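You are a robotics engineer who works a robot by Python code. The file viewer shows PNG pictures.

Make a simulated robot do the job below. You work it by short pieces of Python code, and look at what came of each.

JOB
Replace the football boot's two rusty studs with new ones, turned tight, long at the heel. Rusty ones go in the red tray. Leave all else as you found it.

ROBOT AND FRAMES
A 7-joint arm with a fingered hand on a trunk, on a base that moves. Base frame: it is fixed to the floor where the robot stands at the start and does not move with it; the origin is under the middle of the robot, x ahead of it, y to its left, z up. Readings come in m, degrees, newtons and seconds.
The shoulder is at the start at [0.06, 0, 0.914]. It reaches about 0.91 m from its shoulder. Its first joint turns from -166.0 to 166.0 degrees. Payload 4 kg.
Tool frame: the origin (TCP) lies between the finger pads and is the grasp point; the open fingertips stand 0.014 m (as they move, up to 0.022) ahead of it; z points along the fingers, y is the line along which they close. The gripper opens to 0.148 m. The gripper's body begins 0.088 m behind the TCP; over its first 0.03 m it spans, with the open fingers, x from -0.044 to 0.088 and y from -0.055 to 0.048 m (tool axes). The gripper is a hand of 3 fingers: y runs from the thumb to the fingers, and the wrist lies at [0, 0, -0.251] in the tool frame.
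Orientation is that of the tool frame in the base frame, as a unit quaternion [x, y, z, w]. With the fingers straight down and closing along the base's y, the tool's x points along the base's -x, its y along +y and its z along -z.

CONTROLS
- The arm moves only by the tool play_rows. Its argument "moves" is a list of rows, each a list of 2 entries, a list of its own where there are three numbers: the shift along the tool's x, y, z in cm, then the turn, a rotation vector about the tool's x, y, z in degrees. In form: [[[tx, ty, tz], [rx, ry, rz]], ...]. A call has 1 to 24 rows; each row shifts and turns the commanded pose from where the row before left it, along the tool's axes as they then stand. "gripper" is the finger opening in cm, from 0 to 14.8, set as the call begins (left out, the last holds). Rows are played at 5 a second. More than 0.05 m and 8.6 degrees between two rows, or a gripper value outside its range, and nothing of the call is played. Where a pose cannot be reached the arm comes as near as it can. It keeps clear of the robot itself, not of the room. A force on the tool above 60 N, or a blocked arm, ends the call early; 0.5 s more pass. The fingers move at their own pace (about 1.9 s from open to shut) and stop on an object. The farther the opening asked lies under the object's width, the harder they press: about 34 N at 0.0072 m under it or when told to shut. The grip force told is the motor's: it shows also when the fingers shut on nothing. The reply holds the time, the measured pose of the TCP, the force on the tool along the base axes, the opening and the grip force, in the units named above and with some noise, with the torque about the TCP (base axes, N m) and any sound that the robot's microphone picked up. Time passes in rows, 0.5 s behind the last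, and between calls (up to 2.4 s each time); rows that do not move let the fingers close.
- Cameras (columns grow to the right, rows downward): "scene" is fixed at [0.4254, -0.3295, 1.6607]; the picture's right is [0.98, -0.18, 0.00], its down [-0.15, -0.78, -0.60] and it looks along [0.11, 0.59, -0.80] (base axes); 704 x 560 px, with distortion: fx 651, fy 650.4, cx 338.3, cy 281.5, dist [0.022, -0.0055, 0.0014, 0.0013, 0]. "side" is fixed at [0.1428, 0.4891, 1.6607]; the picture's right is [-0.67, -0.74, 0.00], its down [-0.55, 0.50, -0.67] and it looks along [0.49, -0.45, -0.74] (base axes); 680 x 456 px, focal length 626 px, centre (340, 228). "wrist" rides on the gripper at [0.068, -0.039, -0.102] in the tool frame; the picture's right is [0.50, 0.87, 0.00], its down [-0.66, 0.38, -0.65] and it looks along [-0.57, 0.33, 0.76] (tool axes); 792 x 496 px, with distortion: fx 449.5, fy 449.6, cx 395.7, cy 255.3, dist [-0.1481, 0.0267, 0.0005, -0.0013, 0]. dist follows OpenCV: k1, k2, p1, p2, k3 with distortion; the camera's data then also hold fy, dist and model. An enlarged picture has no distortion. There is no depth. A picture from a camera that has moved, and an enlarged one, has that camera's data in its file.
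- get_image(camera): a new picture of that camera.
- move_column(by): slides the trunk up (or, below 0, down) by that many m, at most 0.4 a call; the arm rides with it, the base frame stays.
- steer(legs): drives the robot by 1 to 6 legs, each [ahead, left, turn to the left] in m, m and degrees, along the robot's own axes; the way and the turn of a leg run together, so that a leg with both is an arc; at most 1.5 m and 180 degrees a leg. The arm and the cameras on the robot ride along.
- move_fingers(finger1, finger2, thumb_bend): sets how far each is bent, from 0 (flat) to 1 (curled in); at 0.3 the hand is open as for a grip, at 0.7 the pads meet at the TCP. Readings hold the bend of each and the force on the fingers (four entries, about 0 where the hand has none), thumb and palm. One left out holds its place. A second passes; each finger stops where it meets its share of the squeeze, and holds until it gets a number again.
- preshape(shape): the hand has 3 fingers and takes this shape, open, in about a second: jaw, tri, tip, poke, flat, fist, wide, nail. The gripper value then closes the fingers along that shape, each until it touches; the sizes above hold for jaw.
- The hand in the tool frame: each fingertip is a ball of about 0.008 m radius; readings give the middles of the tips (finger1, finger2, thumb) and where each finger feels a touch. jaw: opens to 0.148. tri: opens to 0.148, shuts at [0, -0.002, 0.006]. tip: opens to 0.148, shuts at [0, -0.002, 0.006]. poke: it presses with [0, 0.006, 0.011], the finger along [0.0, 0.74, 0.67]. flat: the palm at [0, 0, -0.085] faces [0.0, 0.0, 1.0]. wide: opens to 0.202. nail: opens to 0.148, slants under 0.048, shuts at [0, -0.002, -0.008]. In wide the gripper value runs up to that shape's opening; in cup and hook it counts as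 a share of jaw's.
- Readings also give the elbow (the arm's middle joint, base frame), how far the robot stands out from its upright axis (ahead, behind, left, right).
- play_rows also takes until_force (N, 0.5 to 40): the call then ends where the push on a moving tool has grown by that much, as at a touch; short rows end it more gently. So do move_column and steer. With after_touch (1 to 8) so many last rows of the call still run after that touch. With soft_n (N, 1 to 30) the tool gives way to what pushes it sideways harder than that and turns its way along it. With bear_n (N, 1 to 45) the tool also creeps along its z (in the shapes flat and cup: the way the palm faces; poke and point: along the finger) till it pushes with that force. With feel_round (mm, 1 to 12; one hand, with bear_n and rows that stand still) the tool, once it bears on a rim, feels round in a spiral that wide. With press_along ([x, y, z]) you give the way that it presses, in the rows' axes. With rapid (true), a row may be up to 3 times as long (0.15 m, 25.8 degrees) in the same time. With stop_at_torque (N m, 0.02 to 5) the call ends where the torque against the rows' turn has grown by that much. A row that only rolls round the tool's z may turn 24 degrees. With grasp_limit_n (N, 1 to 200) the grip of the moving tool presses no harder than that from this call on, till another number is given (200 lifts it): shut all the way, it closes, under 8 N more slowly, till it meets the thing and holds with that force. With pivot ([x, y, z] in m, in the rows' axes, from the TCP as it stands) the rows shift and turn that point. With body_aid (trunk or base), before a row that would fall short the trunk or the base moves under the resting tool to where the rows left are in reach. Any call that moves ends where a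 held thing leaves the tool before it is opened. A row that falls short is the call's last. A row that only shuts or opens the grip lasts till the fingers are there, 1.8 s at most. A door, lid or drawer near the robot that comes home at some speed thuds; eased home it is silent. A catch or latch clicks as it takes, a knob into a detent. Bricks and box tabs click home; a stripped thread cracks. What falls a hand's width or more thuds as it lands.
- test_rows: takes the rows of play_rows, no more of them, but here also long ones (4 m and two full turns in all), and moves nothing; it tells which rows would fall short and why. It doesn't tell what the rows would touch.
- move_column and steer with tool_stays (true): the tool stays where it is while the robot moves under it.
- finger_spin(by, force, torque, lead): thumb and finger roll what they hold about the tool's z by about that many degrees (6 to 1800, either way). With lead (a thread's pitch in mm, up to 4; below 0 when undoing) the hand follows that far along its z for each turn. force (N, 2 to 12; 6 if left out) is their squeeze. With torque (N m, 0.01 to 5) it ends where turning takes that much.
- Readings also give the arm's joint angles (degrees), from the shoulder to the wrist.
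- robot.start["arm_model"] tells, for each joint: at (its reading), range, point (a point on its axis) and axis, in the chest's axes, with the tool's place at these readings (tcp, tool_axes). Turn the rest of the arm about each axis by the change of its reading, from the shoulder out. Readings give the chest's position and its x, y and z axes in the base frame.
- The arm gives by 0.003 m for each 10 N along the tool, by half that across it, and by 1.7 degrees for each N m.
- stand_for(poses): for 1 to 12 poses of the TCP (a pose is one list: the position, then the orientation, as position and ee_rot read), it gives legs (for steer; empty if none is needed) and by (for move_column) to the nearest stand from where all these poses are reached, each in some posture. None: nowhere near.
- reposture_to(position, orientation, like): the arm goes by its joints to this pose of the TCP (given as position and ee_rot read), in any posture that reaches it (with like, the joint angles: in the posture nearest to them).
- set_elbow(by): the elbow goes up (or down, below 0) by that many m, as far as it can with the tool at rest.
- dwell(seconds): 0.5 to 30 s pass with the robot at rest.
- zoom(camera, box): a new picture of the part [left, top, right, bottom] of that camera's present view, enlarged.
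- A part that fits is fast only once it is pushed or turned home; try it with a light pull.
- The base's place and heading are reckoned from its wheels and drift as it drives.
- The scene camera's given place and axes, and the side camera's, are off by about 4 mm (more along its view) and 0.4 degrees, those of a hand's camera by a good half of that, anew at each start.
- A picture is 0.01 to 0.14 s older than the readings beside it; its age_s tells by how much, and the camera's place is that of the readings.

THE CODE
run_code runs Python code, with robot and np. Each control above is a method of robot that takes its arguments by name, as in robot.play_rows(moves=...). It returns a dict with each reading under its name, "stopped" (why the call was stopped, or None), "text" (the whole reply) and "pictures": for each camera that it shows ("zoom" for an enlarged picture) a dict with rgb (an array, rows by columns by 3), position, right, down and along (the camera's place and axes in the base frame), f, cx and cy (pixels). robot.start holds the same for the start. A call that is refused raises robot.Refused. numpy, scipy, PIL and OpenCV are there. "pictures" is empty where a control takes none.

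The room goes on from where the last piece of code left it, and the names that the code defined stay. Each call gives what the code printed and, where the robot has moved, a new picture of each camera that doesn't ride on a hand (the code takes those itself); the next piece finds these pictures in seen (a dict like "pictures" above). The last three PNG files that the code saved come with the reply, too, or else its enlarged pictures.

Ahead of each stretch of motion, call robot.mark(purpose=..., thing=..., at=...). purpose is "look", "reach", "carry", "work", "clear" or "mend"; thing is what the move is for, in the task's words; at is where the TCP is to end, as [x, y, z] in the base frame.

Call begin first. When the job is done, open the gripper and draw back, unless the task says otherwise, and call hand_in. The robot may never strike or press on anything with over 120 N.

Request:
begin()

```text
The code runs in /workdir/runs/start0.
clock: 0.0
position: [0.2288, 0.2294, 1.1722]
ee_rot: [0.0, 1.0, -0.001, 0.0]
ft_force: [-0.3, -0.6, 0.4]
torque: [-0.03, 0.01, 0.0]
width: 0.1481
grip_force: 0.1
shape: jaw
bend: [0.3, 0.3, 0.3]
finger forces: [0.0, 0.0, 0.0, 0.0, 0.1, 0.0]
fingertips: [[0.0707, 0.0415, 0.0057], [-0.0716, 0.0416, 0.0065], [-0.0002, -0.0823, 0.0061]]
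joint angles: [-46.6, -4.9, 6.3, 69.7, 0.6, 115.2, -36.9]
elbow: [0.0626, 0.0064, 1.2521]
trunk travel left (down, up): [-0.349, 0.241]
robot x, y, heading: [-0.0004, 0.0023, -0.2]
stands out: [0.311, 0.328, 0.329, 0.312]
chest position: [0.0007, 0.0004, 0.9133]
chest axes: [[1.0, 0.0, 0.0], [0.0, 1.0, -0.0001], [0.0, 0.0001, 1.0]]
at 0 s; pictures: scene, side
```

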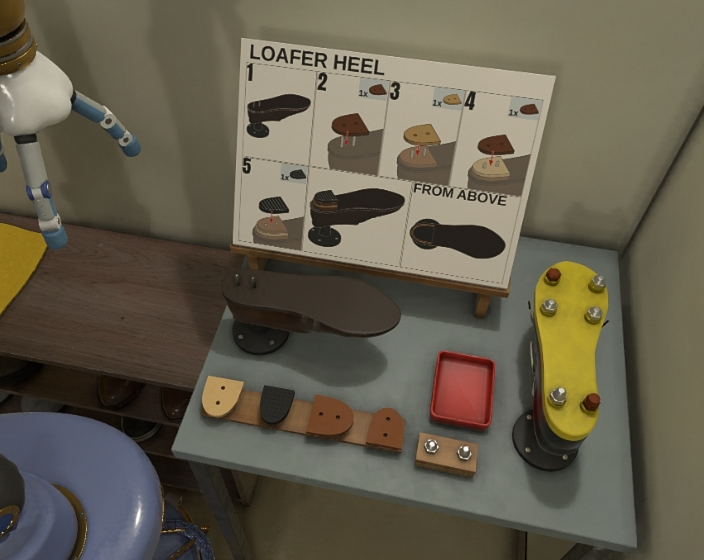

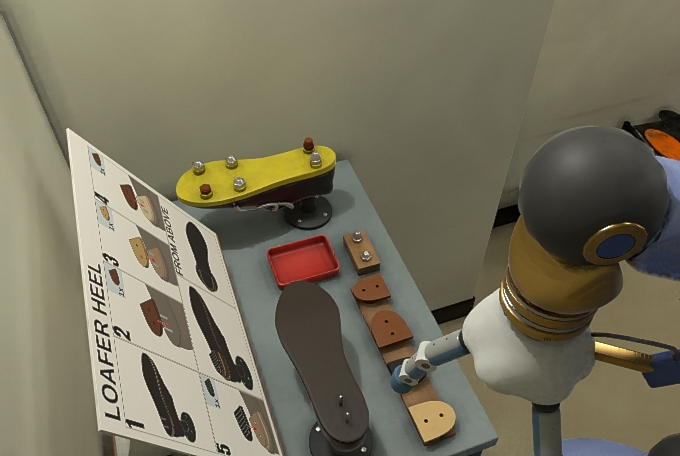

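```python
from PIL import Image
import json
print(robot.start.keys())
print(robot.start['arm_model'])
def save(p,name): Image.fromarray(np.asarray(p['rgb']).astype(np.uint8)).save(name)
Z={}
def zm(cam,box,name):
    r=robot.zoom(camera=cam,box=box); p=r['pictures']['zoom']; Z[name]=p; save(p,name+'.png'); print(name,{k:v for k,v in p.items() if k!='rgb'},p['rgb'].shape); return p
zm('scene',[510,250,630,350],'a1')
zm('scene',[500,370,630,480],'a2')
zm('scene',[400,400,500,485],'a3')
for k,p in robot.start['pictures'].items(): print(k,{k:v for k,v in p.items() if k!='rgb'})
```

```text
dict_keys(['stopped', 'text', 'clock', 'position', 'ee_rot', 'ft_force', 'torque', 'width', 'grip_force', 'shape', 'bend', 'finger forces', 'fingertips', 'joint angles', 'elbow', 'trunk travel left (down, up)', 'robot x, y, heading', 'stands out', 'chest position', 'chest axes', 'pictures', 'arm_model'])
{'at': [-46.56, -4.94, 6.28, 69.74, 0.6, 115.16, -36.94], 'range': [[-164.0, 164.0], [-84.0, 118.0], [-147.0, 147.0], [2.0, 147.0], [-164.0, 164.0], [-115.0, 115.0], [-172.0, 172.0]], 'point': [[0.06, -0.0001, -0.1617], [0.06, -0.0001, 0.0002], [0.054, -0.0064, 0.1008], [0.0621, 0.0078, 0.3387], [0.1087, 0.0705, 0.4157], [0.2283, 0.2296, 0.5092], [0.2283, 0.2296, 0.4392]], 'axis': [[0.0, 0.0001, -1.0], [-0.726, 0.6877, 0.0001], [-0.0592, -0.0626, 0.9963], [-0.7966, 0.6045, -0.0093], [0.5439, 0.7234, 0.4253], [-0.7993, 0.6009, 0.0001], [0.0, 0.0002, -1.0]], 'slides': [False, False, False, False, False, False, False], 'tcp': [0.2283, 0.2296, 0.2586], 'tool_axes': [[-1.0, 0.0, 0.0], [0.0, 1.0, 0.0002], [0.0, 0.0002, -1.0]]}
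a1 {'position': array([ 0.4254, -0.3295,  1.6607]), 'right': array([ 0.9832, -0.1825,  0.    ]), 'down': array([-0.1454, -0.7836, -0.604 ]), 'along': array([ 0.1102,  0.5939, -0.797 ]), 'f': 3673.6, 'cx': -949.2, 'cy': 177.8, 'age_s': 0.096} (563, 704, 3)
a2 {'position': array([ 0.4254, -0.3295,  1.6607]), 'right': array([ 0.9832, -0.1825,  0.    ]), 'down': array([-0.1454, -0.7836, -0.604 ]), 'along': array([ 0.1102,  0.5939, -0.797 ]), 'f': 3339.4, 'cx': -803.7, 'cy': -450.7, 'age_s': 0.096} (563, 704, 3)
a3 {'position': array([ 0.4254, -0.3295,  1.6607]), 'right': array([ 0.9832, -0.1825,  0.    ]), 'down': array([-0.1454, -0.7836, -0.604 ]), 'along': array([ 0.1102,  0.5939, -0.797 ]), 'f': 4324.6, 'cx': -387.3, 'cy': -784.8, 'age_s': 0.096} (563, 704, 3)
scene {'position': array([ 0.4254, -0.3295,  1.6607]), 'right': array([ 0.9832, -0.1825,  0.    ]), 'down': array([-0.1454, -0.7836, -0.604 ]), 'along': array([ 0.1102,  0.5939, -0.797 ]), 'f': 651.0, 'cx': 338.3, 'cy': 281.5, 'fy': 650.4, 'dist': array([ 0.022 , -0.0055,  0.0014,  0.0013,  0.    ]), 'model': 'radial', 'age_s': 0.096}
wrist {'position': array([0.1603, 0.1893, 1.2751]), 'right': array([-4.995e-01,  8.663e-01, -8.000e-04]), 'down': array([0.6561, 0.3789, 0.6527]), 'along': array([ 0.5657,  0.3255, -0.7577]), 'f': 449.5, 'cx': 395.7, 'cy': 255.3, 'fy': 449.6, 'dist': array([-0.1481,  0.0267,  0.0005, -0.0013,  0.    ]), 'model': 'radial', 'age_s': 0.11}
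side {'position': array([0.1428, 0.4891, 1.6607]), 'right': array([-0.6714, -0.7411,  0.    ]), 'down': array([-0.5518,  0.4999, -0.6675]), 'along': array([ 0.4947, -0.4482, -0.7446]), 'f': 626.4, 'cx': 340.0, 'cy': 228.0, 'age_s': 0.115}
at 0 s; pictures: a1.png, a2.png, a3.png
```

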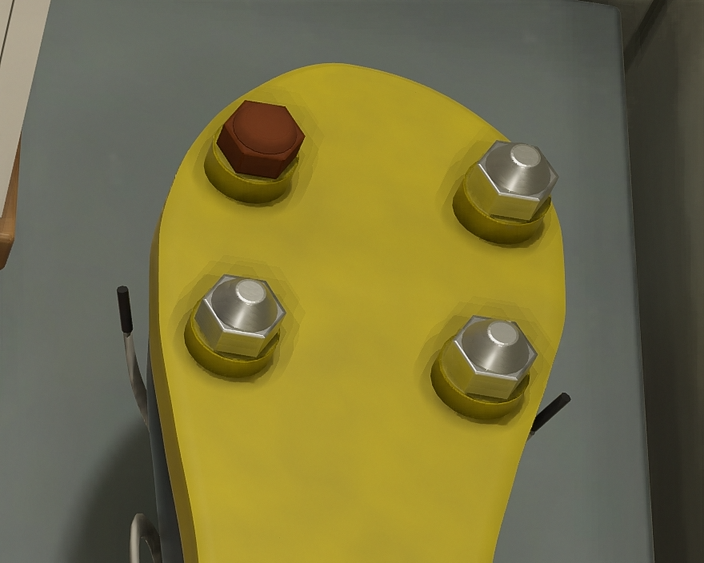

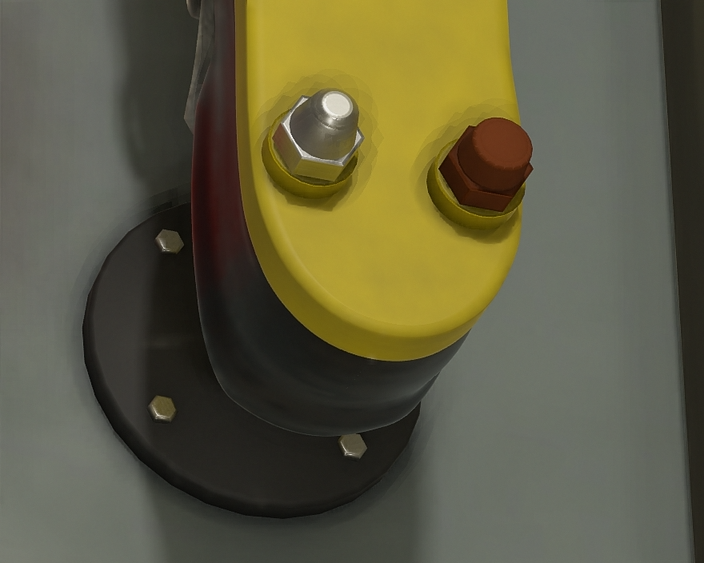

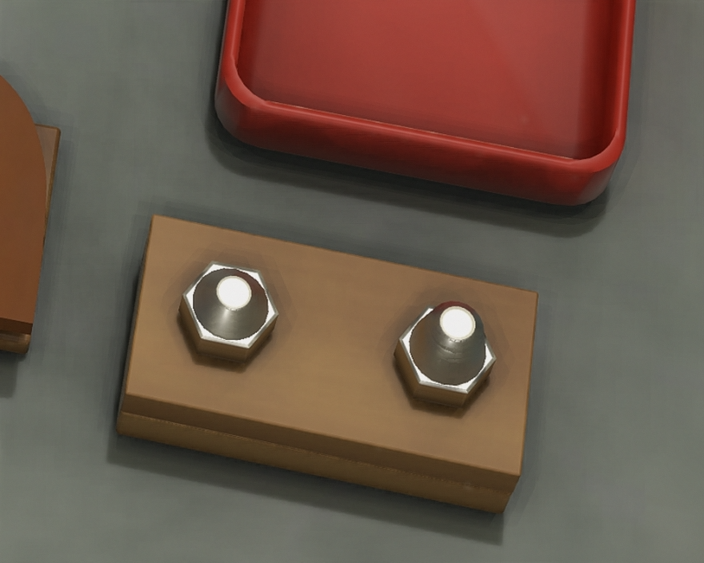

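```python
zm('side',[175,140,265,210],'b1')
zm('side',[275,125,355,185],'b2')
zm('side',[320,220,400,280],'b3')
```

```text
b1 {'position': array([0.1428, 0.4891, 1.6607]), 'right': array([-0.6714, -0.7411,  0.    ]), 'down': array([-0.5518,  0.4999, -0.6675]), 'along': array([ 0.4947, -0.4482, -0.7446]), 'f': 4080.7, 'cx': 1121.7, 'cy': 573.3, 'age_s': 0.115} (456, 680, 3)
b2 {'position': array([0.1428, 0.4891, 1.6607]), 'right': array([-0.6714, -0.7411,  0.    ]), 'down': array([-0.5518,  0.4999, -0.6675]), 'along': array([ 0.4947, -0.4482, -0.7446]), 'f': 4760.8, 'cx': 530.0, 'cy': 782.8, 'age_s': 0.115} (456, 680, 3)
b3 {'position': array([0.1428, 0.4891, 1.6607]), 'right': array([-0.6714, -0.7411,  0.    ]), 'down': array([-0.5518,  0.4999, -0.6675]), 'along': array([ 0.4947, -0.4482, -0.7446]), 'f': 4760.8, 'cx': 188.0, 'cy': 60.8, 'age_s': 0.115} (456, 680, 3)
at 0 s; pictures: b1.png, b2.png, b3.png
```

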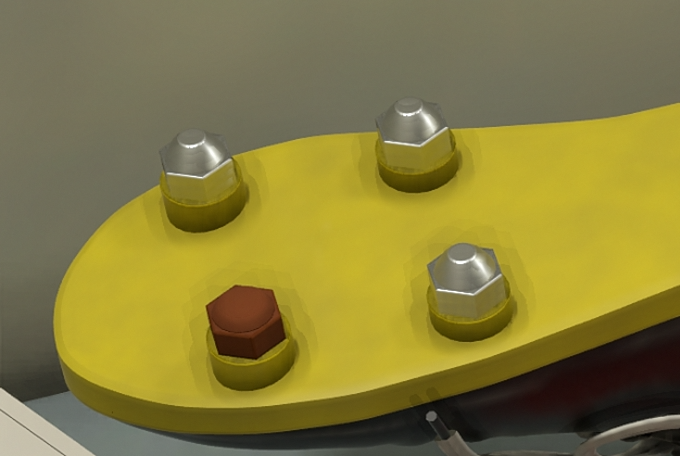

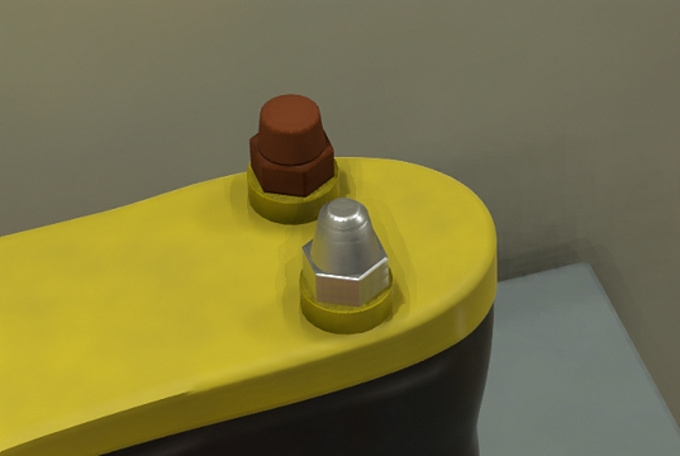

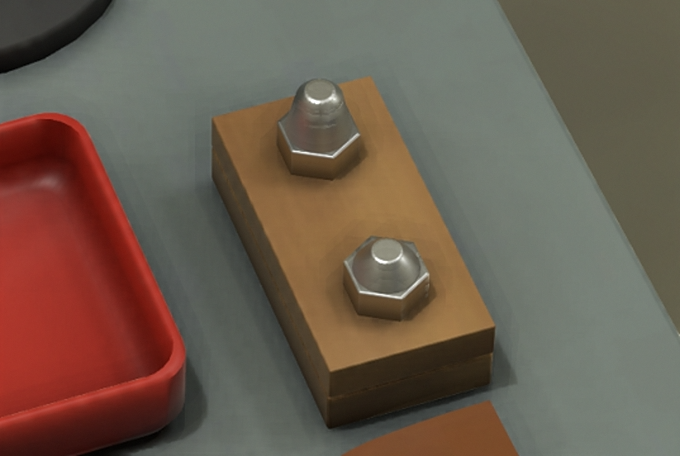

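```python
def ray(p,u,v):
    d=np.array(p['along'])+np.array(p['right'])*(u-p['cx'])/p['f']+np.array(p['down'])*(v-p['cy'])/p.get('fy',p['f'])
    return np.array(p['position']),d/np.linalg.norm(d)
def tri(*obs):
    A=np.zeros((3,3));b=np.zeros(3);rs=[ray(Z[n] if isinstance(n,str) else n,u,v) for n,u,v in obs]
    for o,d in rs:
        M=np.eye(3)-np.outer(d,d);A+=M;b+=M@o
    x=np.linalg.solve(A,b)
    return x,[round(float(np.linalg.norm(np.cross(x-o,d)))*1000,1) for o,d in rs]
def onz(p,u,v,z):
    o,d=ray(Z[p] if isinstance(p,str) else p,u,v); return o+d*(z-o[2])/d[2]
def proj(p,X):
    p=Z[p] if isinstance(p,str) else p
    d=np.array(X)-p['position']; z=d@p['along']; return np.array([p['cx']+p['f']*(d@p['right'])/z,p['cy']+p['f']*(d@p['down'])/z])
np.set_printoptions(precision=4,suppress=True)
pts={'toe_rust_top':[('a1',263,124),('b1',243,306)],
'toeR':[('a1',524,155),('b1',191,136)],
'midL':[('a1',250,291),('b1',460,250)],
'midR':[('a1',503,332),('b1',408,105)],
'heelL':[('a2',338,104),('b2',343,208)],
'heel_rust':[('a2',501,143),('b2',290,112)],
'new_short':[('a3',234,292),('b3',386,250)],
'new_long':[('a3',457,322),('b3',320,91)],
'blk1':[('a3',153,214),('b3',330,371)],
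'blk2':[('a3',538,293),('b3',212,118)],
'blk3':[('a3',521,474),('b3',372,77)],
'blk4':[('a3',125,395),('b3',495,326)],
'blk4b':[('a3',117,432),('b3',491,382)],
}
P={}
for k,o in pts.items():
    P[k],e=tri(*o); print(k,P[k],e)
zm('scene',[415,340,515,440],'a4')
zm('side',[255,225,355,300],'b4')
```

```text
toe_rust_top [0.8223 0.1637 0.951 ] [3.3, 3.3]
toeR [0.879  0.1404 0.9551] [3.6, 3.6]
midL [0.7984 0.1142 0.9551] [3.6, 3.6]
midR [0.852  0.0921 0.9549] [3.3, 3.3]
heelL [ 0.7575 -0.0153  0.9618] [3.1, 3.1]
heel_rust [ 0.7929 -0.0301  0.9584] [3.4, 3.4]
new_short [ 0.6161 -0.0032  0.8345] [3.1, 3.1]
new_long [ 0.6563 -0.0203  0.8418] [3.0, 3.0]
blk1 [0.6073 0.0219 0.8204] [3.1, 3.1]
blk2 [ 0.6806 -0.0092  0.8202] [3.1, 3.1]
blk3 [ 0.665  -0.0456  0.8206] [2.7, 2.7]
blk4 [ 0.5919 -0.0148  0.82  ] [3.1, 3.1]
blk4b [ 0.592  -0.0147  0.7997] [2.9, 2.9]
a4 {'position': array([ 0.4254, -0.3295,  1.6607]), 'right': array([ 0.9832, -0.1825,  0.    ]), 'down': array([-0.1454, -0.7836, -0.604 ]), 'along': array([ 0.1102,  0.5939, -0.797 ]), 'f': 3670.6, 'cx': -360.3, 'cy': -328.7, 'age_s': 0.096} (563, 704, 3)
b4 {'position': array([0.1428, 0.4891, 1.6607]), 'right': array([-0.6714, -0.7411,  0.    ]), 'down': array([-0.5518,  0.4999, -0.6675]), 'along': array([ 0.4947, -0.4482, -0.7446]), 'f': 3808.7, 'cx': 552.8, 'cy': 18.2, 'age_s': 0.115} (456, 680, 3)
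at 0 s; pictures: a4.png, b4.png
```

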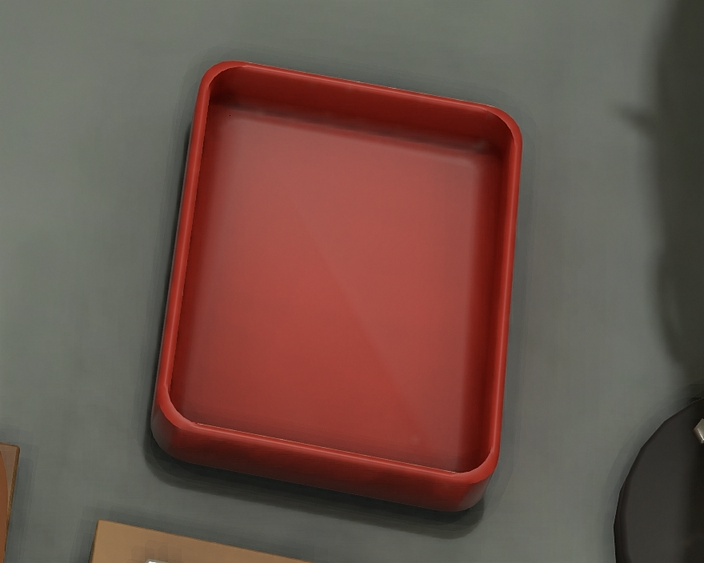

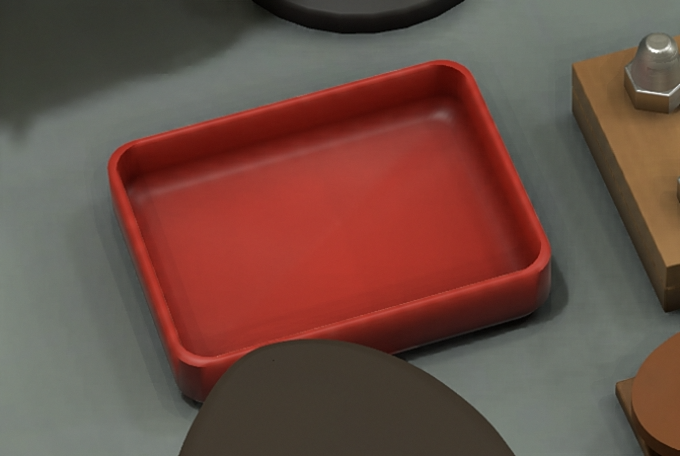

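```python
import cv2
from scipy.spatial.transform import Rotation as R
S=robot.start['pictures']
def und(p,u,v):
    if 'dist' not in p: return u,v
    K=np.array([[p['f'],0,p['cx']],[0,p.get('fy',p['f']),p['cy']],[0,0,1]])
    x=cv2.undistortPoints(np.array([[[u,v]]],float),K,np.array(p['dist']),P=K)[0,0]; return x
def sc(u,v,z): return onz(S['scene'],*und(S['scene'],u,v),z)
for n,(u,v) in {'tblFL':(173,450),'tblFR':(636,547),'tblBR':(619,251)}.items(): print(n,sc(u,v,0.8))
print('tray',tri(('a4',208,66),('b4',190,368)),tri(('a4',517,113),('b4',112,155)),tri(('a4',492,478),('b4',460,63)),tri(('a4',164,418),('b4',547,268)))
def t2(a,b): return tri((S['scene'],*und(S['scene'],*a)),(S['side'],*b))
print('poster TR',t2((556,76),(67,128)))
print('poster TL',t2((241,38),(100,430)))
print('loafer toe',t2((400,316),(303,282)))
print('loafer pin',t2((254,274),(341,397)))
r=robot.get_image(camera='wrist'); save(r['pictures']['wrist'],'w0.png')
zm('scene',[0,330,330,560],'c1')
def q_down(yaw): return (R.from_euler('z',yaw,degrees=True)*R.from_quat([0,1,0,0])).as_quat()
for yaw in [0,-30,-60,-90,30,60]:
    poses=[list(p)+list(q_down(yaw)) for p in [[0.822,0.164,0.94],[0.822,0.164,1.02],[0.793,-0.03,0.94],[0.793,-0.03,1.02],[0.616,-0.003,0.825],[0.656,-0.02,0.825],[0.68,0.07,0.82]]]
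    print(yaw,robot.stand_for(poses=poses)['text'])
```

```text
tblFL [0.266 0.066 0.8  ]
tblFR [ 0.8358 -0.1683  0.8   ]
tblBR [1.0286 0.2891 0.8   ]
tray (array([0.6696, 0.1423, 0.8191]), [3.3, 3.3]) (array([0.7443, 0.1123, 0.8204]), [2.3, 2.3]) (array([0.7047, 0.0146, 0.8194]), [1.9, 1.9]) (array([0.6307, 0.046 , 0.8181]), [2.9, 2.9])
poster TR (array([0.8331, 0.3262, 1.1536]), [3.3, 3.3])
poster TL (array([0.4435, 0.4867, 1.1526]), [2.8, 2.8])
loafer toe (array([0.5997, 0.1523, 0.9123]), [2.4, 2.4])
loafer pin (array([0.4116, 0.2434, 0.9386]), [0.4, 0.4])
c1 {'position': array([ 0.4254, -0.3295,  1.6607]), 'right': array([ 0.9832, -0.1825,  0.    ]), 'down': array([-0.1454, -0.7836, -0.604 ]), 'along': array([ 0.1102,  0.5939, -0.797 ]), 'f': 1394.2, 'cx': 721.7, 'cy': -59.2, 'age_s': 0.096} (563, 704, 3)
0 legs: [[0.525, -0.225, 0.0]]
by: 0.0
-30 legs: [[0.525, -0.225, 0.0]]
by: 0.0
-60 legs: [[0.45, -0.225, 0.0], [0.0, 0.0, -15.0]]
by: 0.2
-90 legs: [[0.45, -0.225, 0.0], [0.0, 0.0, -15.0]]
by: 0.2
30 legs: [[0.525, -0.225, 0.0]]
by: 0.0
60 legs: [[0.525, -0.225, 0.0]]
by: 0.0
at 0 s; pictures: scene, side, w0.png, c1.png
```

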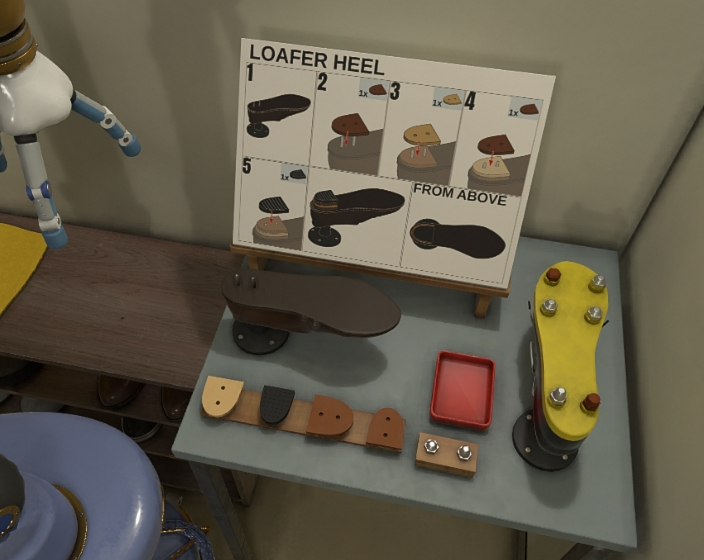

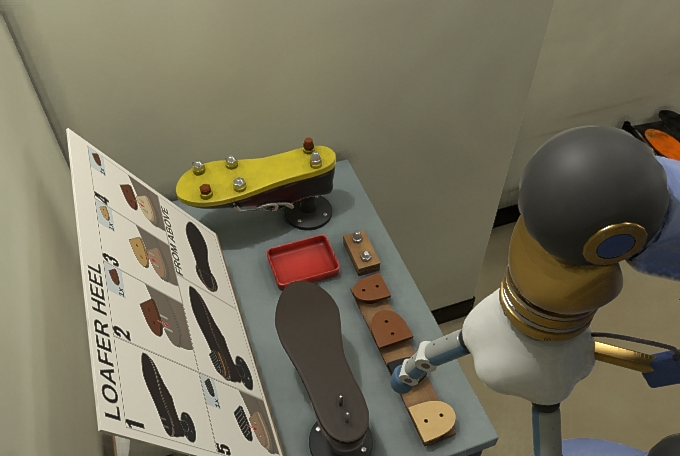

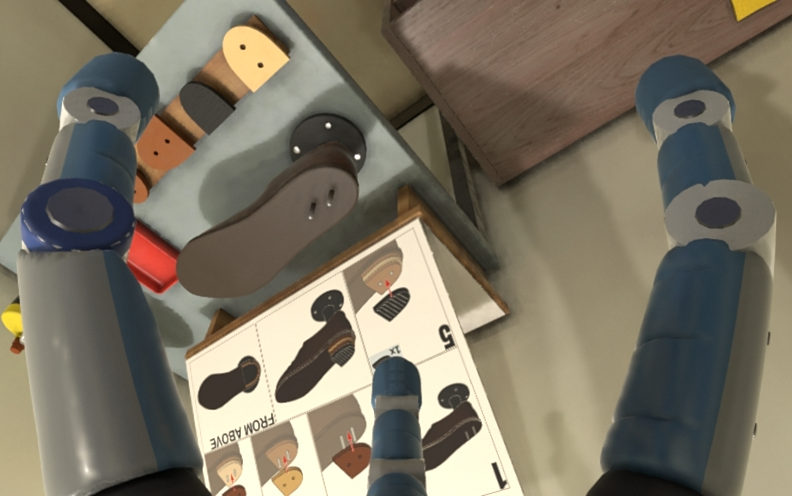

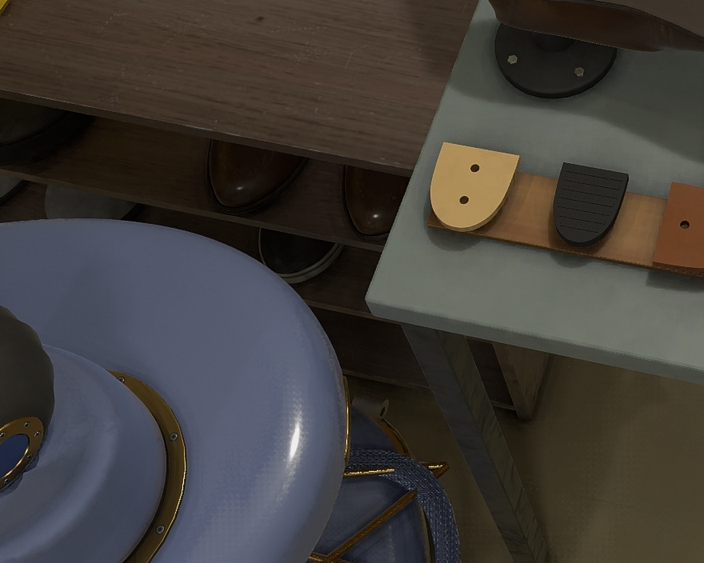

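```python
th=np.radians(-22.4); es=np.array([np.cos(th),np.sin(th),0]); et=np.array([-np.sin(th),np.cos(th),0])
def st(p): p=np.array(list(p)+[0]*(3-len(p))); return np.array([p@es,p@et,p[2]])
def xy(s,t,z=0): return s*es+t*et+np.array([0,0,z])
for n,uv in {'wallbot1':(440,325),'wallbot2':(474,315),'w3':(495,229),'w4':(520,222),'junk':(650,160)}.items():
    p=onz(S['side'],*uv,0); print(n,p,st(p))
for z in [0.7,0.75,0.8,0.85]:
    print(z,[np.round(np.hypot(*onz('c1',u,v,z)[:2]),3) for u,v in [(100,220),(250,255),(340,380),(335,500)]])
for z in [0.1,0.15,0.2,0.25]:
    print('wheel',z,[onz('c1',u,v,z)[:2] for u,v in [(400,455),(455,520),(450,468)]])
for z in [0.7,0.5,0.3,0.1]:
    print('leg',z,[st(onz('c1',u,v,z))[:2] for u,v in [(405,325),(440,333),(465,338),(515,560),(548,560)]])
p=zm('side',[400,100,680,456],'c2')
Image.fromarray(np.clip((np.asarray(Z['c2']['rgb'])/255.)**0.6*255,0,255).astype(np.uint8)).save('c2.png')
p=zm('scene',[150,400,704,560],'c3')
Image.fromarray(np.clip((np.asarray(Z['c3']['rgb'])/255.)**0.5*255,0,255).astype(np.uint8)).save('c3.png')
```

```text
wallbot1 [ 0.7344 -0.4688  0.    ] [ 0.8576 -0.1536  0.    ]
wallbot2 [ 0.6871 -0.5766 -0.    ] [ 0.855  -0.2712 -0.    ]
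w3 [ 0.8726 -0.9157 -0.    ] [ 1.1557 -0.5141 -0.    ]
w4 [ 0.8336 -1.009   0.    ] [ 1.1552 -0.6153  0.    ]
junk [ 0.6921 -1.6586  0.    ] [ 1.2719 -1.2697  0.    ]
0.7 [np.float64(0.219), np.float64(0.231), np.float64(0.233), np.float64(0.223)]
0.75 [np.float64(0.198), np.float64(0.224), np.float64(0.239), np.float64(0.235)]
0.8 [np.float64(0.181), np.float64(0.221), np.float64(0.247), np.float64(0.249)]
0.85 [np.float64(0.169), np.float64(0.221), np.float64(0.257), np.float64(0.263)]
wheel 0.1 [array([0.1648, 0.2016]), array([0.2195, 0.1222]), array([0.2178, 0.1776])]
wheel 0.15 [array([0.1731, 0.1846]), array([0.226 , 0.1077]), array([0.2245, 0.1613])]
wheel 0.2 [array([0.1815, 0.1676]), array([0.2326, 0.0932]), array([0.2311, 0.1451])]
wheel 0.25 [array([0.1898, 0.1505]), array([0.2392, 0.0788]), array([0.2378, 0.1288])]
leg 0.7 [array([0.2182, 0.1859]), array([0.2447, 0.1854]), array([0.2633, 0.1856]), array([0.3416, 0.0506]), array([0.3625, 0.055 ])]
leg 0.5 [array([0.1557, 0.2543]), array([0.1876, 0.2537]), array([0.21  , 0.2539]), array([0.3047, 0.0908]), array([0.3299, 0.0962])]
leg 0.3 [array([0.0931, 0.3227]), array([0.1305, 0.322 ]), array([0.1568, 0.3222]), array([0.2677, 0.1311]), array([0.2973, 0.1373])]
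leg 0.1 [array([0.0305, 0.3911]), array([0.0734, 0.3903]), array([0.1036, 0.3905]), array([0.2308, 0.1713]), array([0.2648, 0.1784])]
c2 {'position': array([0.1428, 0.4891, 1.6607]), 'right': array([-0.6714, -0.7411,  0.    ]), 'down': array([-0.5518,  0.4999, -0.6675]), 'along': array([ 0.4947, -0.4482, -0.7446]), 'f': 802.4, 'cx': 244.5, 'cy': 164.0, 'age_s': 0.115} (456, 680, 3)
c3 {'position': array([ 0.4254, -0.3295,  1.6607]), 'right': array([ 0.9832, -0.1825,  0.    ]), 'down': array([-0.1454, -0.7836, -0.604 ]), 'along': array([ 0.1102,  0.5939, -0.797 ]), 'f': 833.0, 'cx': 240.4, 'cy': 191.3, 'age_s': 0.096} (563, 704, 3)
at 0 s; pictures: c2.png, c3.png
```

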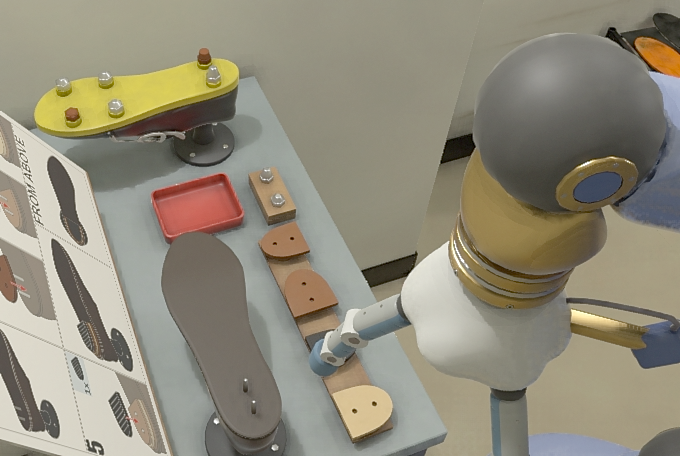

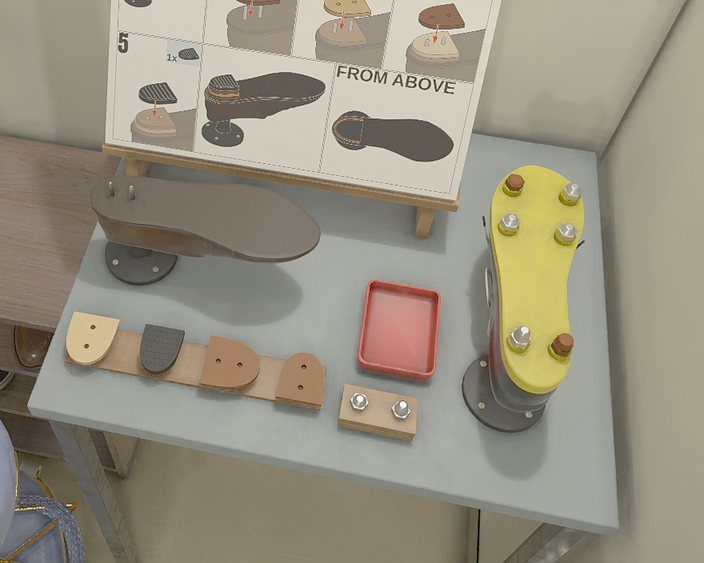

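```python
zm('scene',[533,260,573,292],'d1')
zm('scene',[572,387,612,419],'d2')
zm('scene',[420,428,478,474],'d3')
```

```text
d1 {'position': array([ 0.4254, -0.3295,  1.6607]), 'right': array([ 0.9832, -0.1825,  0.    ]), 'down': array([-0.1454, -0.7836, -0.604 ]), 'along': array([ 0.1102,  0.5939, -0.797 ]), 'f': 10094.0, 'cx': -2965.2, 'cy': 367.9, 'age_s': 0.096} (563, 704, 3)
d2 {'position': array([ 0.4254, -0.3295,  1.6607]), 'right': array([ 0.9832, -0.1825,  0.    ]), 'down': array([-0.1454, -0.7836, -0.604 ]), 'along': array([ 0.1102,  0.5939, -0.797 ]), 'f': 10094.0, 'cx': -3558.5, 'cy': -1591.8, 'age_s': 0.096} (563, 704, 3)
d3 {'position': array([ 0.4254, -0.3295,  1.6607]), 'right': array([ 0.9832, -0.1825,  0.    ]), 'down': array([-0.1454, -0.7836, -0.604 ]), 'along': array([ 0.1102,  0.5939, -0.797 ]), 'f': 7919.7, 'cx': -989.3, 'cy': -1774.3, 'age_s': 0.096} (563, 704, 3)
at 0 s; pictures: d1.png, d2.png, d3.png
```

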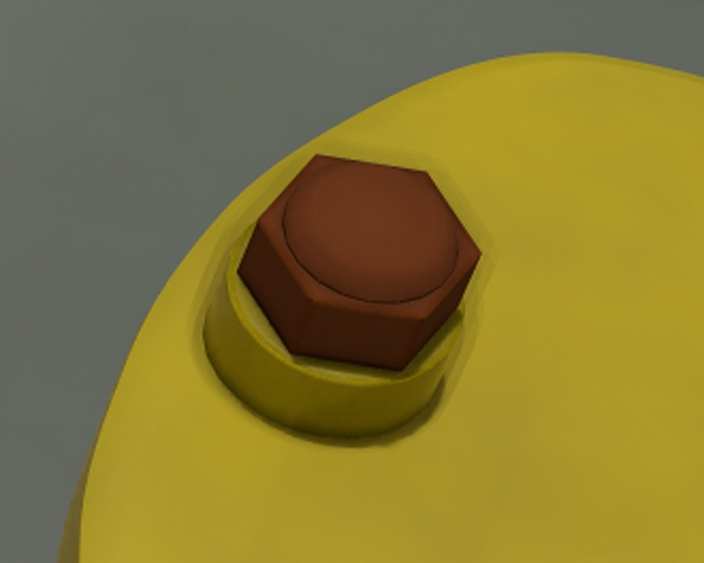

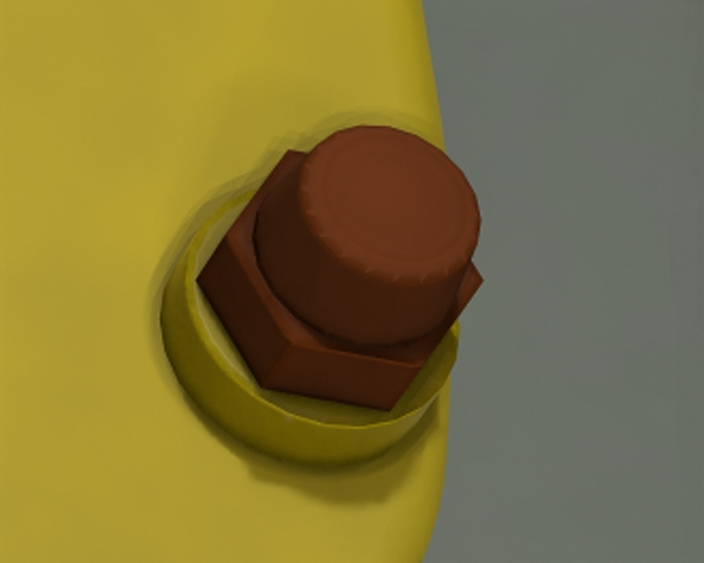

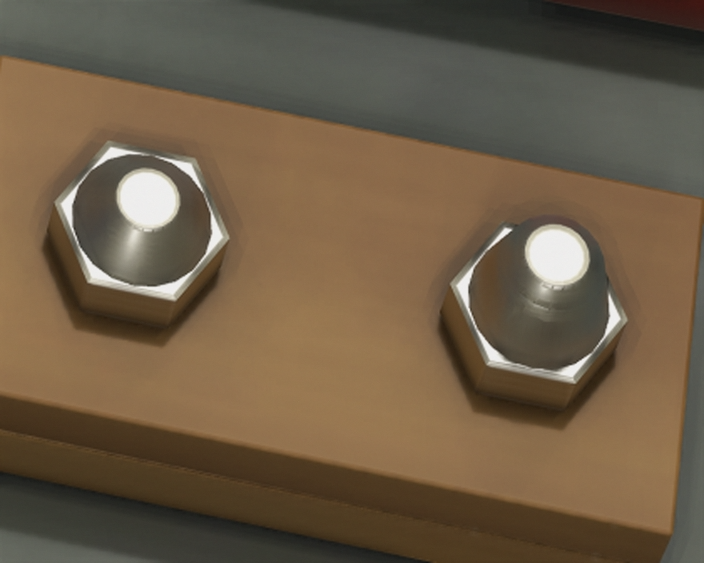

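```python
from scipy.optimize import least_squares
def hexinfo(n,top,z,bot=None):
    X=np.array([onz(n,u,v,z) for u,v in top])
    print(n,'edges',[ (round(np.linalg.norm(X[i+1]-X[i])*1000,1),round(np.degrees(np.arctan2(*(X[i+1]-X[i])[1::-1]))%60,1)) for i in range(len(X)-1)],'mean',X.mean(0))
    if bot:
        for i,uv in bot:
            h=least_squares(lambda h:proj(n,X[i]-[0,0,h[0]])-uv,[0.008]); print('  h',h.x,h.fun)
hexinfo('d1',[(317,154),(427,171),(481,254),(423,320),(313,305),(260,222)],0.949,[(4,(292,353)),(3,(402,370)),(5,(237,272))])
hexinfo('d2',[(289,150),(227,235),(293,346),(422,367),(483,280)],0.949,[(2,(261,387)),(3,(391,411)),(1,(197,279))])
hexinfo('d3',[(109,141),(195,158),(229,237),(176,301),(88,283),(55,204)],0.828,[(3,(167,327)),(4,(81,309))])
hexinfo('d3',[(505,224),(450,285),(486,365),(575,383),(627,319)],0.828,[(2,(475,391)),(3,(564,409))])
AM=robot.start['arm_model']
def fk(q,full=False):
    T=np.eye(4);pts=[]
    for i in range(7):
        a=np.array(AM['axis'][i]);p=np.array(AM['point'][i]);pts.append((T@np.r_[p,1])[:3])
        Rm=R.from_rotvec(a/np.linalg.norm(a)*np.radians(q[i]-AM['at'][i])).as_matrix()
        M=np.eye(4);M[:3,:3]=Rm;M[:3,3]=p-Rm@p;T=T@M
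    pos=(T@np.r_[AM['tcp'],1])[:3];Rt=T[:3,:3]@np.array(AM['tool_axes']).T
    return (pos,Rt,pts) if full else (pos,Rt)
rg=np.array(AM['range'])
def ik(pos,Rt,q0):
    q0=np.array(q0,float)
    def f(q):
        p,Rm=fk(q); return np.r_[(p-pos)*1000,R.from_matrix(Rm@Rt.T).as_rotvec()*300,(q-q0)*0.003]
    s=least_squares(f,np.clip(q0,rg[:,0]+.1,rg[:,1]-.1),bounds=(rg[:,0],rg[:,1])); return s.x,np.linalg.norm(s.fun[:6])
tg={'toeH':[0.822,0.164,1.0],'toe':[0.822,0.164,0.945],'tray':[0.68,0.08,0.815],'ns':[0.616,-0.003,0.826],'nl':[0.656,-0.02,0.826],'nsH':[0.616,-0.003,0.99],'heel':[0.793,-0.03,0.945],'heelH':[0.793,-0.03,1.0]}
for (s,t,hd,cz) in [(0.47,-0.13,0,1.05),(0.47,-0.13,0,1.1),(0.48,-0.12,30,1.05)]:
    b=xy(s,t,cz);print(s,t,hd,b);Rb=R.from_euler('z',hd,degrees=True).as_matrix();q=AM['at']
    for k,p in tg.items():
        q,e=ik(Rb.T@(np.array(p)-b),Rb.T@R.from_quat(q_down(8)).as_matrix(),q);print('  ',k,np.round(q),round(e,1))
```

```text
d1 edges [(np.float64(9.7), np.float64(37.9)), (np.float64(9.9), np.float64(36.6)), (np.float64(10.0), np.float64(37.5)), (np.float64(9.6), np.float64(39.4)), (np.float64(9.8), np.float64(36.7))] mean [0.8194 0.1608 0.949 ]
  h [0.007] [-0.0065 -0.0028]
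  h [0.0073] [-1.3545 -0.5961]
  h [0.0074] [1.4587 0.6034]
d2 edges [(np.float64(9.8), np.float64(37.9)), (np.float64(9.9), np.float64(36.8)), (np.float64(9.7), np.float64(39.0)), (np.float64(9.8), np.float64(38.2))] mean [ 0.7882 -0.0331  0.949 ]
  h [0.0074] [2.5858 1.7433]
  h [0.0076] [-0.2495 -0.1745]
  h [0.0076] [0.5654 0.3675]
d3 edges [(np.float64(9.6), np.float64(37.4)), (np.float64(9.7), np.float64(37.0)), (np.float64(9.9), np.float64(38.1)), (np.float64(9.7), np.float64(37.2)), (np.float64(9.6), np.float64(37.0))] mean [ 0.6132 -0.0045  0.828 ]
  h [0.0074] [0.8633 0.2561]
  h [0.0073] [-0.4063 -0.1109]
d3 edges [(np.float64(9.9), np.float64(35.4)), (np.float64(9.6), np.float64(37.2)), (np.float64(9.7), np.float64(37.3)), (np.float64(9.8), np.float64(37.5))] mean [ 0.652  -0.0228  0.828 ]
  h [0.0075] [0.6066 0.2316]
  h [0.0075] [0.0332 0.0135]
0.47 -0.13 0 [ 0.385  -0.2993  1.05  ]
   toeH [-48.  47.   6.  49.  -4.  83. -45.] 0.0
   toe [-48.  49.   5.  57.  -4.  75. -45.] 0.0
   tray [-54.  35.   5. 108.  -5.  37. -36.] 0.0
   ns [-55.  22.   5. 130.  -4.  27. -34.] 0.0
   nl [-49.  23.   5. 129.  -4.  28. -41.] 0.0
   nsH [-52.   2.   8. 120.  -0.  57. -38.] 0.0
   heel [-36.  21.   2. 104.  -1.  55. -59.] 0.0
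   heelH [-36.  17.   3.  99.  -1.  64. -60.] 0.0
0.47 -0.13 0 [ 0.385  -0.2993  1.1   ]
   toeH [-48.  48.   6.  56.  -4.  75. -45.] 0.0
   toe [-48.  51.   5.  61.  -5.  68. -45.] 0.0
   tray [-55.  42.   3. 108.  -5.  30. -36.] 0.0
   ns [-57.  31.   3. 130.  -5.  19. -34.] 0.0
   nl [-50.  31.   4. 129.  -5.  20. -40.] 0.0
   nsH [-53.   7.   7. 125.  -1.  48. -37.] 0.0
   heel [-35.  26.   3. 107.  -2.  47. -59.] 0.0
   heelH [-35.  21.   3. 104.  -1.  56. -59.] 0.0
0.48 -0.12 30 [ 0.3981 -0.2939  1.05  ]
   toeH [-20.  40.  -2.  63.   2.  77. -50.] 0.0
   toe [-20.  42.  -2.  69.   2.  69. -50.] 0.0
   tray [-28.  32.  -2. 115.   2.  33. -43.] 0.0
   ns [-29.  19.  -2. 137.   2.  24. -42.] 0.0
   nl [-22.  20.  -2. 135.   2.  25. -50.] 0.0
   nsH [-26.  -3.   2. 126.   0.  57. -41.] 0.0
   heel [ -8.  17.  -4. 110.   2.  53. -65.] 0.0
   heelH [ -8.  13.  -4. 105.   1.  62. -65.] 0.0
at 0 s; pictures: none, as the robot has not moved
```

```python
phi=np.radians(67.6); D=xy(0.47,-0.15)[:2]
v=R.from_euler('z',-phi/2).as_matrix()[:2,:2]@D/(np.sin(phi/2)/(phi/2)); print(v)
robot.mark(purpose='reach',thing='rusty stud at the toe',at=list(xy(0.24,0.08,1.172)))
r=robot.steer(legs=[[float(v[0]),float(v[1]),67.6]]); print(r['text']); print(st(r['robot x, y, heading'][:2]))
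```

```text
[ 0.1451 -0.5027]
clock: 3.4
position: [0.2567, -0.0261, 1.1722]
ee_rot: [-0.558, 0.83, 0.0, 0.0]
ft_force: [-0.3, 0.2, 1.1]
torque: [0.01, 0.0, 0.02]
width: 0.1481
grip_force: 0.0
shape: jaw
bend: [0.3, 0.3, 0.3]
finger forces: [0.0, 0.0, 0.0, 0.0, 0.0, 0.0]
fingertips: [[0.0707, 0.0415, 0.0057], [-0.0716, 0.0416, 0.0065], [-0.0002, -0.0823, 0.0061]]
joint angles: [-46.6, -4.9, 6.3, 69.8, 0.6, 115.2, -36.9]
elbow: [0.4004, -0.2633, 1.2494]
trunk travel left (down, up): [-0.349, 0.241]
robot x, y, heading: [0.3865, -0.3225, 68.2]
stands out: [0.311, 0.307, 0.329, 0.293]
chest position: [0.385, -0.3227, 0.9125]
chest axes: [[0.3743, 0.9273, 0.0004], [-0.9273, 0.3743, -0.0001], [-0.0002, -0.0003, 1.0]]
cut short: leg 1
[ 0.4802 -0.1509  0.    ]
at 3 s; pictures: scene, side
```

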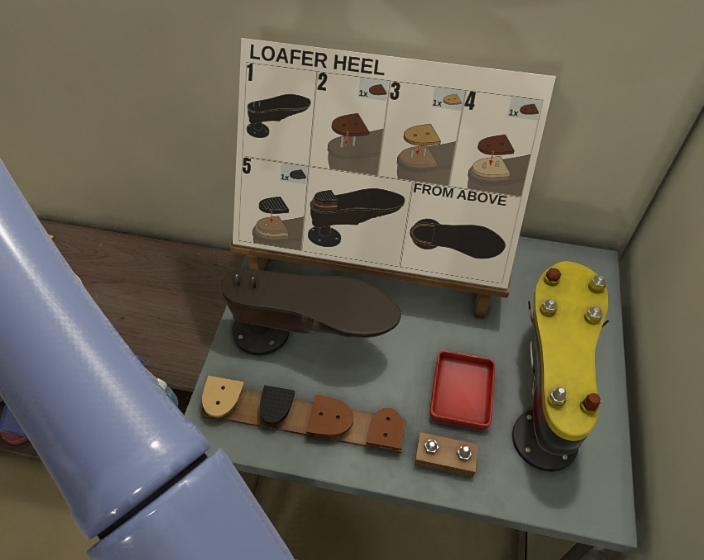

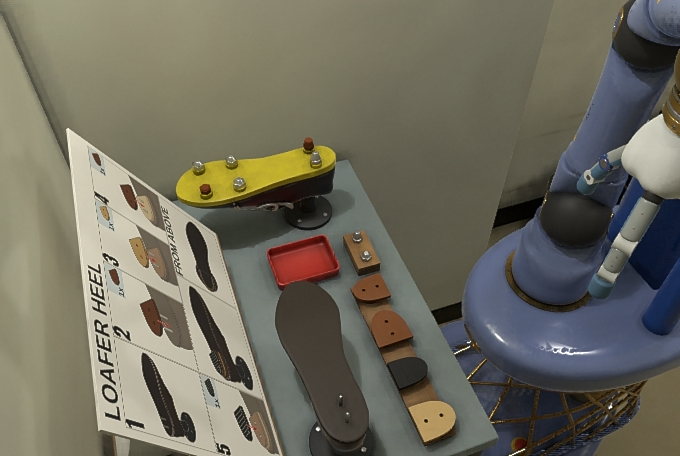

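```python
print(r['stopped'], r.get('cut short'))
L={'r':r}
def keep(r,show=True):
    L['r']=r
    if show:
        print('t',r['clock'],'pos',r['position'],'yaw',round(yaw_of(r),1),'F',r['ft_force'],'T',r['torque'],'w',r['width'],'g',r['grip_force'],'stop',r['stopped'])
        ex={k:v for k,v in r.items() if k not in robot.start}
        if ex: print('   ',ex)
    return r
def yaw_of(r): return (R.from_quat(r['ee_rot'])*R.from_quat([0,1,0,0]).inv()).as_euler('zyx',degrees=True)[0]
def cur(): r=L['r']; return np.array(r['position']),R.from_quat(r['ee_rot'])
def rows_from(poses,p0=None,R0=None):
    if p0 is None: p0,R0=cur()
    rows=[]
    for p,Rr in poses:
        rows.append([list(map(float,R0.inv().apply(np.array(p)-p0)*100)),list(map(float,(R0.inv()*Rr).as_rotvec(degrees=True)))]); p0,R0=np.array(p),Rr
    return rows
def path(way,yaw,step=0.04,n=None,p0=None,R0=None,rot_end=1.0):
    """smooth Bezier path through control points way (last = goal), eased"""
    if p0 is None: p0,R0=cur()
    C=np.array([p0]+[np.array(w,float) for w in way]); ts=np.linspace(0,1,400)
    from math import comb
    k=len(C)-1; B=sum(comb(k,i)*((1-ts)**(k-i)*ts**i)[:,None]*C[i] for i in range(k+1))
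    s=np.r_[0,np.cumsum(np.linalg.norm(np.diff(B,axis=0),axis=1))]
    R1=R.from_quat(q_down(yaw)) if np.isscalar(yaw) else yaw; rv=(R0.inv()*R1).as_rotvec()
    if n is None: n=int(max(2,np.ceil(s[-1]/step*1.3),np.ceil(np.degrees(np.linalg.norm(rv))/8*1.3/rot_end)))
    out=[]
    for i in range(1,n+1):
        u=i/n; u=0.45*u+0.55*(u*u*(3-2*u))
        out.append((np.array([np.interp(u*s[-1],s,B[:,j]) for j in range(3)]),R0*R.from_rotvec(rv*min(1,u/rot_end))))
    return out
robot.mark(purpose='reach',thing='rusty stud at the toe',at=list(r['position']))
keep(robot.move_column(by=0.16,tool_stays=True)); print(L['r']['text'])
ps=path([[0.62,0.05,1.15],[0.818,0.162,1.08],[0.821,0.163,1.0]],37.5); print(len(ps))
print(robot.test_rows(moves=rows_from(ps))['text'])
```

```text
None leg 1
t 6.5 pos [0.2572, -0.025, 1.1723] yaw 67.8 F [0.0, 0.0, 0.5] T [0.0, -0.01, 0.04] w 0.1481 g 0.1 stop None
clock: 6.5
position: [0.2572, -0.025, 1.1723]
ee_rot: [-0.558, 0.83, 0.0, 0.0]
ft_force: [0.0, 0.0, 0.5]
torque: [0.0, -0.01, 0.04]
width: 0.1481
grip_force: 0.1
shape: jaw
bend: [0.3, 0.3, 0.3]
finger forces: [0.0, 0.1, 0.0, 0.0, 0.1, 0.0]
fingertips: [[0.0707, 0.0415, 0.0057], [-0.0716, 0.0416, 0.0065], [-0.0002, -0.0823, 0.0061]]
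joint angles: [-46.0, -13.1, 6.2, 107.3, 1.4, 85.7, -38.0]
elbow: [0.4207, -0.3057, 1.4089]
trunk travel left (down, up): [-0.509, 0.081]
robot x, y, heading: [0.3862, -0.3224, 68.2]
stands out: [0.311, 0.307, 0.329, 0.293]
chest position: [0.3852, -0.3218, 1.074]
chest axes: [[0.3751, 0.927, 0.0], [-0.927, 0.3751, -0.0001], [-0.0001, 0.0, 1.0]]
21
every row is in reach
fingertips at the last pose, as now bent (base frame): [[0.74, 0.154, 0.994], [0.852, 0.241, 0.994], [0.871, 0.1, 0.994]]
at 6 s; pictures: scene, side
```

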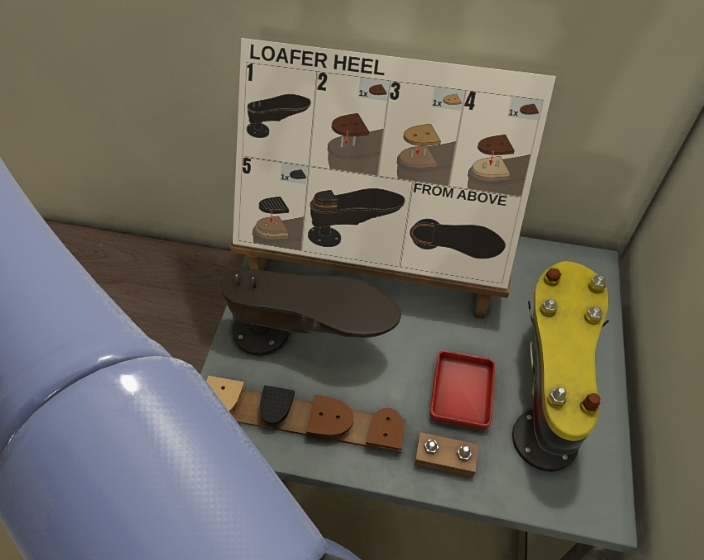

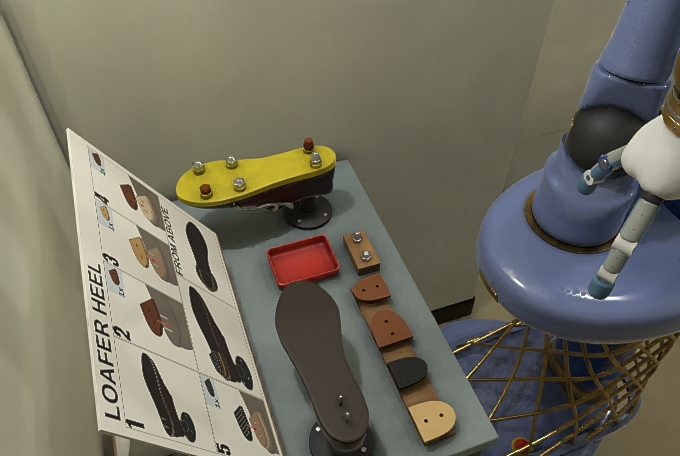

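```python
robot.mark(purpose='reach',thing='rusty stud at the toe',at=[0.821,0.163,1.0])
keep(robot.preshape(shape='tip'))
ps=path([[0.62,0.05,1.15],[0.818,0.162,1.08],[0.821,0.163,1.0]],37.5)
keep(robot.play_rows(moves=rows_from(ps),gripper=3.6)); print(L['r']['text'])
W={}
def wr(name):
    r=robot.get_image(camera='wrist'); p=r['pictures']['wrist']; p['r']=r; W[name]=p; Z[name]=p; save(p,name+'.png'); return r
r=wr('w1'); print(r['text'])
```

```text
t 7.4 pos [0.2572, -0.025, 1.1726] yaw 67.8 F [-0.2, 0.9, 0.2] T [-0.02, 0.0, 0.0] w 0.1481 g 0.0 stop None
t 12.0 pos [0.8238, 0.1647, 1.0007] yaw 37.7 F [-0.1, 0.7, 0.1] T [0.02, -0.02, 0.02] w 0.0349 g 0.1 stop None
    {"joints allow a turn about the tool's z of": [280.0, -90.0]}
clock: 12.0
position: [0.8238, 0.1647, 1.0007]
ee_rot: [-0.323, 0.946, 0.0, 0.001]
ft_force: [-0.1, 0.7, 0.1]
torque: [0.02, -0.02, 0.02]
width: 0.0349
grip_force: 0.1
shape: tip
bend: [0.61, 0.61, 0.61]
finger forces: [0.0, 0.1, 0.0, 0.0, 0.1, 0.0]
fingertips: [[0.0219, 0.0127, 0.0061], [-0.0222, 0.0128, 0.0054], [0.0003, -0.0257, 0.0065]]
joint angles: [8.0, 50.7, -31.7, 52.7, 24.2, 81.8, -92.8]
elbow: [0.5622, -0.0334, 1.262]
joints allow a turn about the tool's z of: [280.0, -90.0]
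trunk travel left (down, up): [-0.509, 0.081]
robot x, y, heading: [0.3863, -0.3225, 68.2]
stands out: [0.682, 0.307, 0.329, 0.293]
chest position: [0.3854, -0.3217, 1.0736]
chest axes: [[0.3751, 0.927, -0.0002], [-0.927, 0.3751, 0.0], [0.0, 0.0002, 1.0]]
taken
at 12 s; pictures: scene, side, w1.png
```

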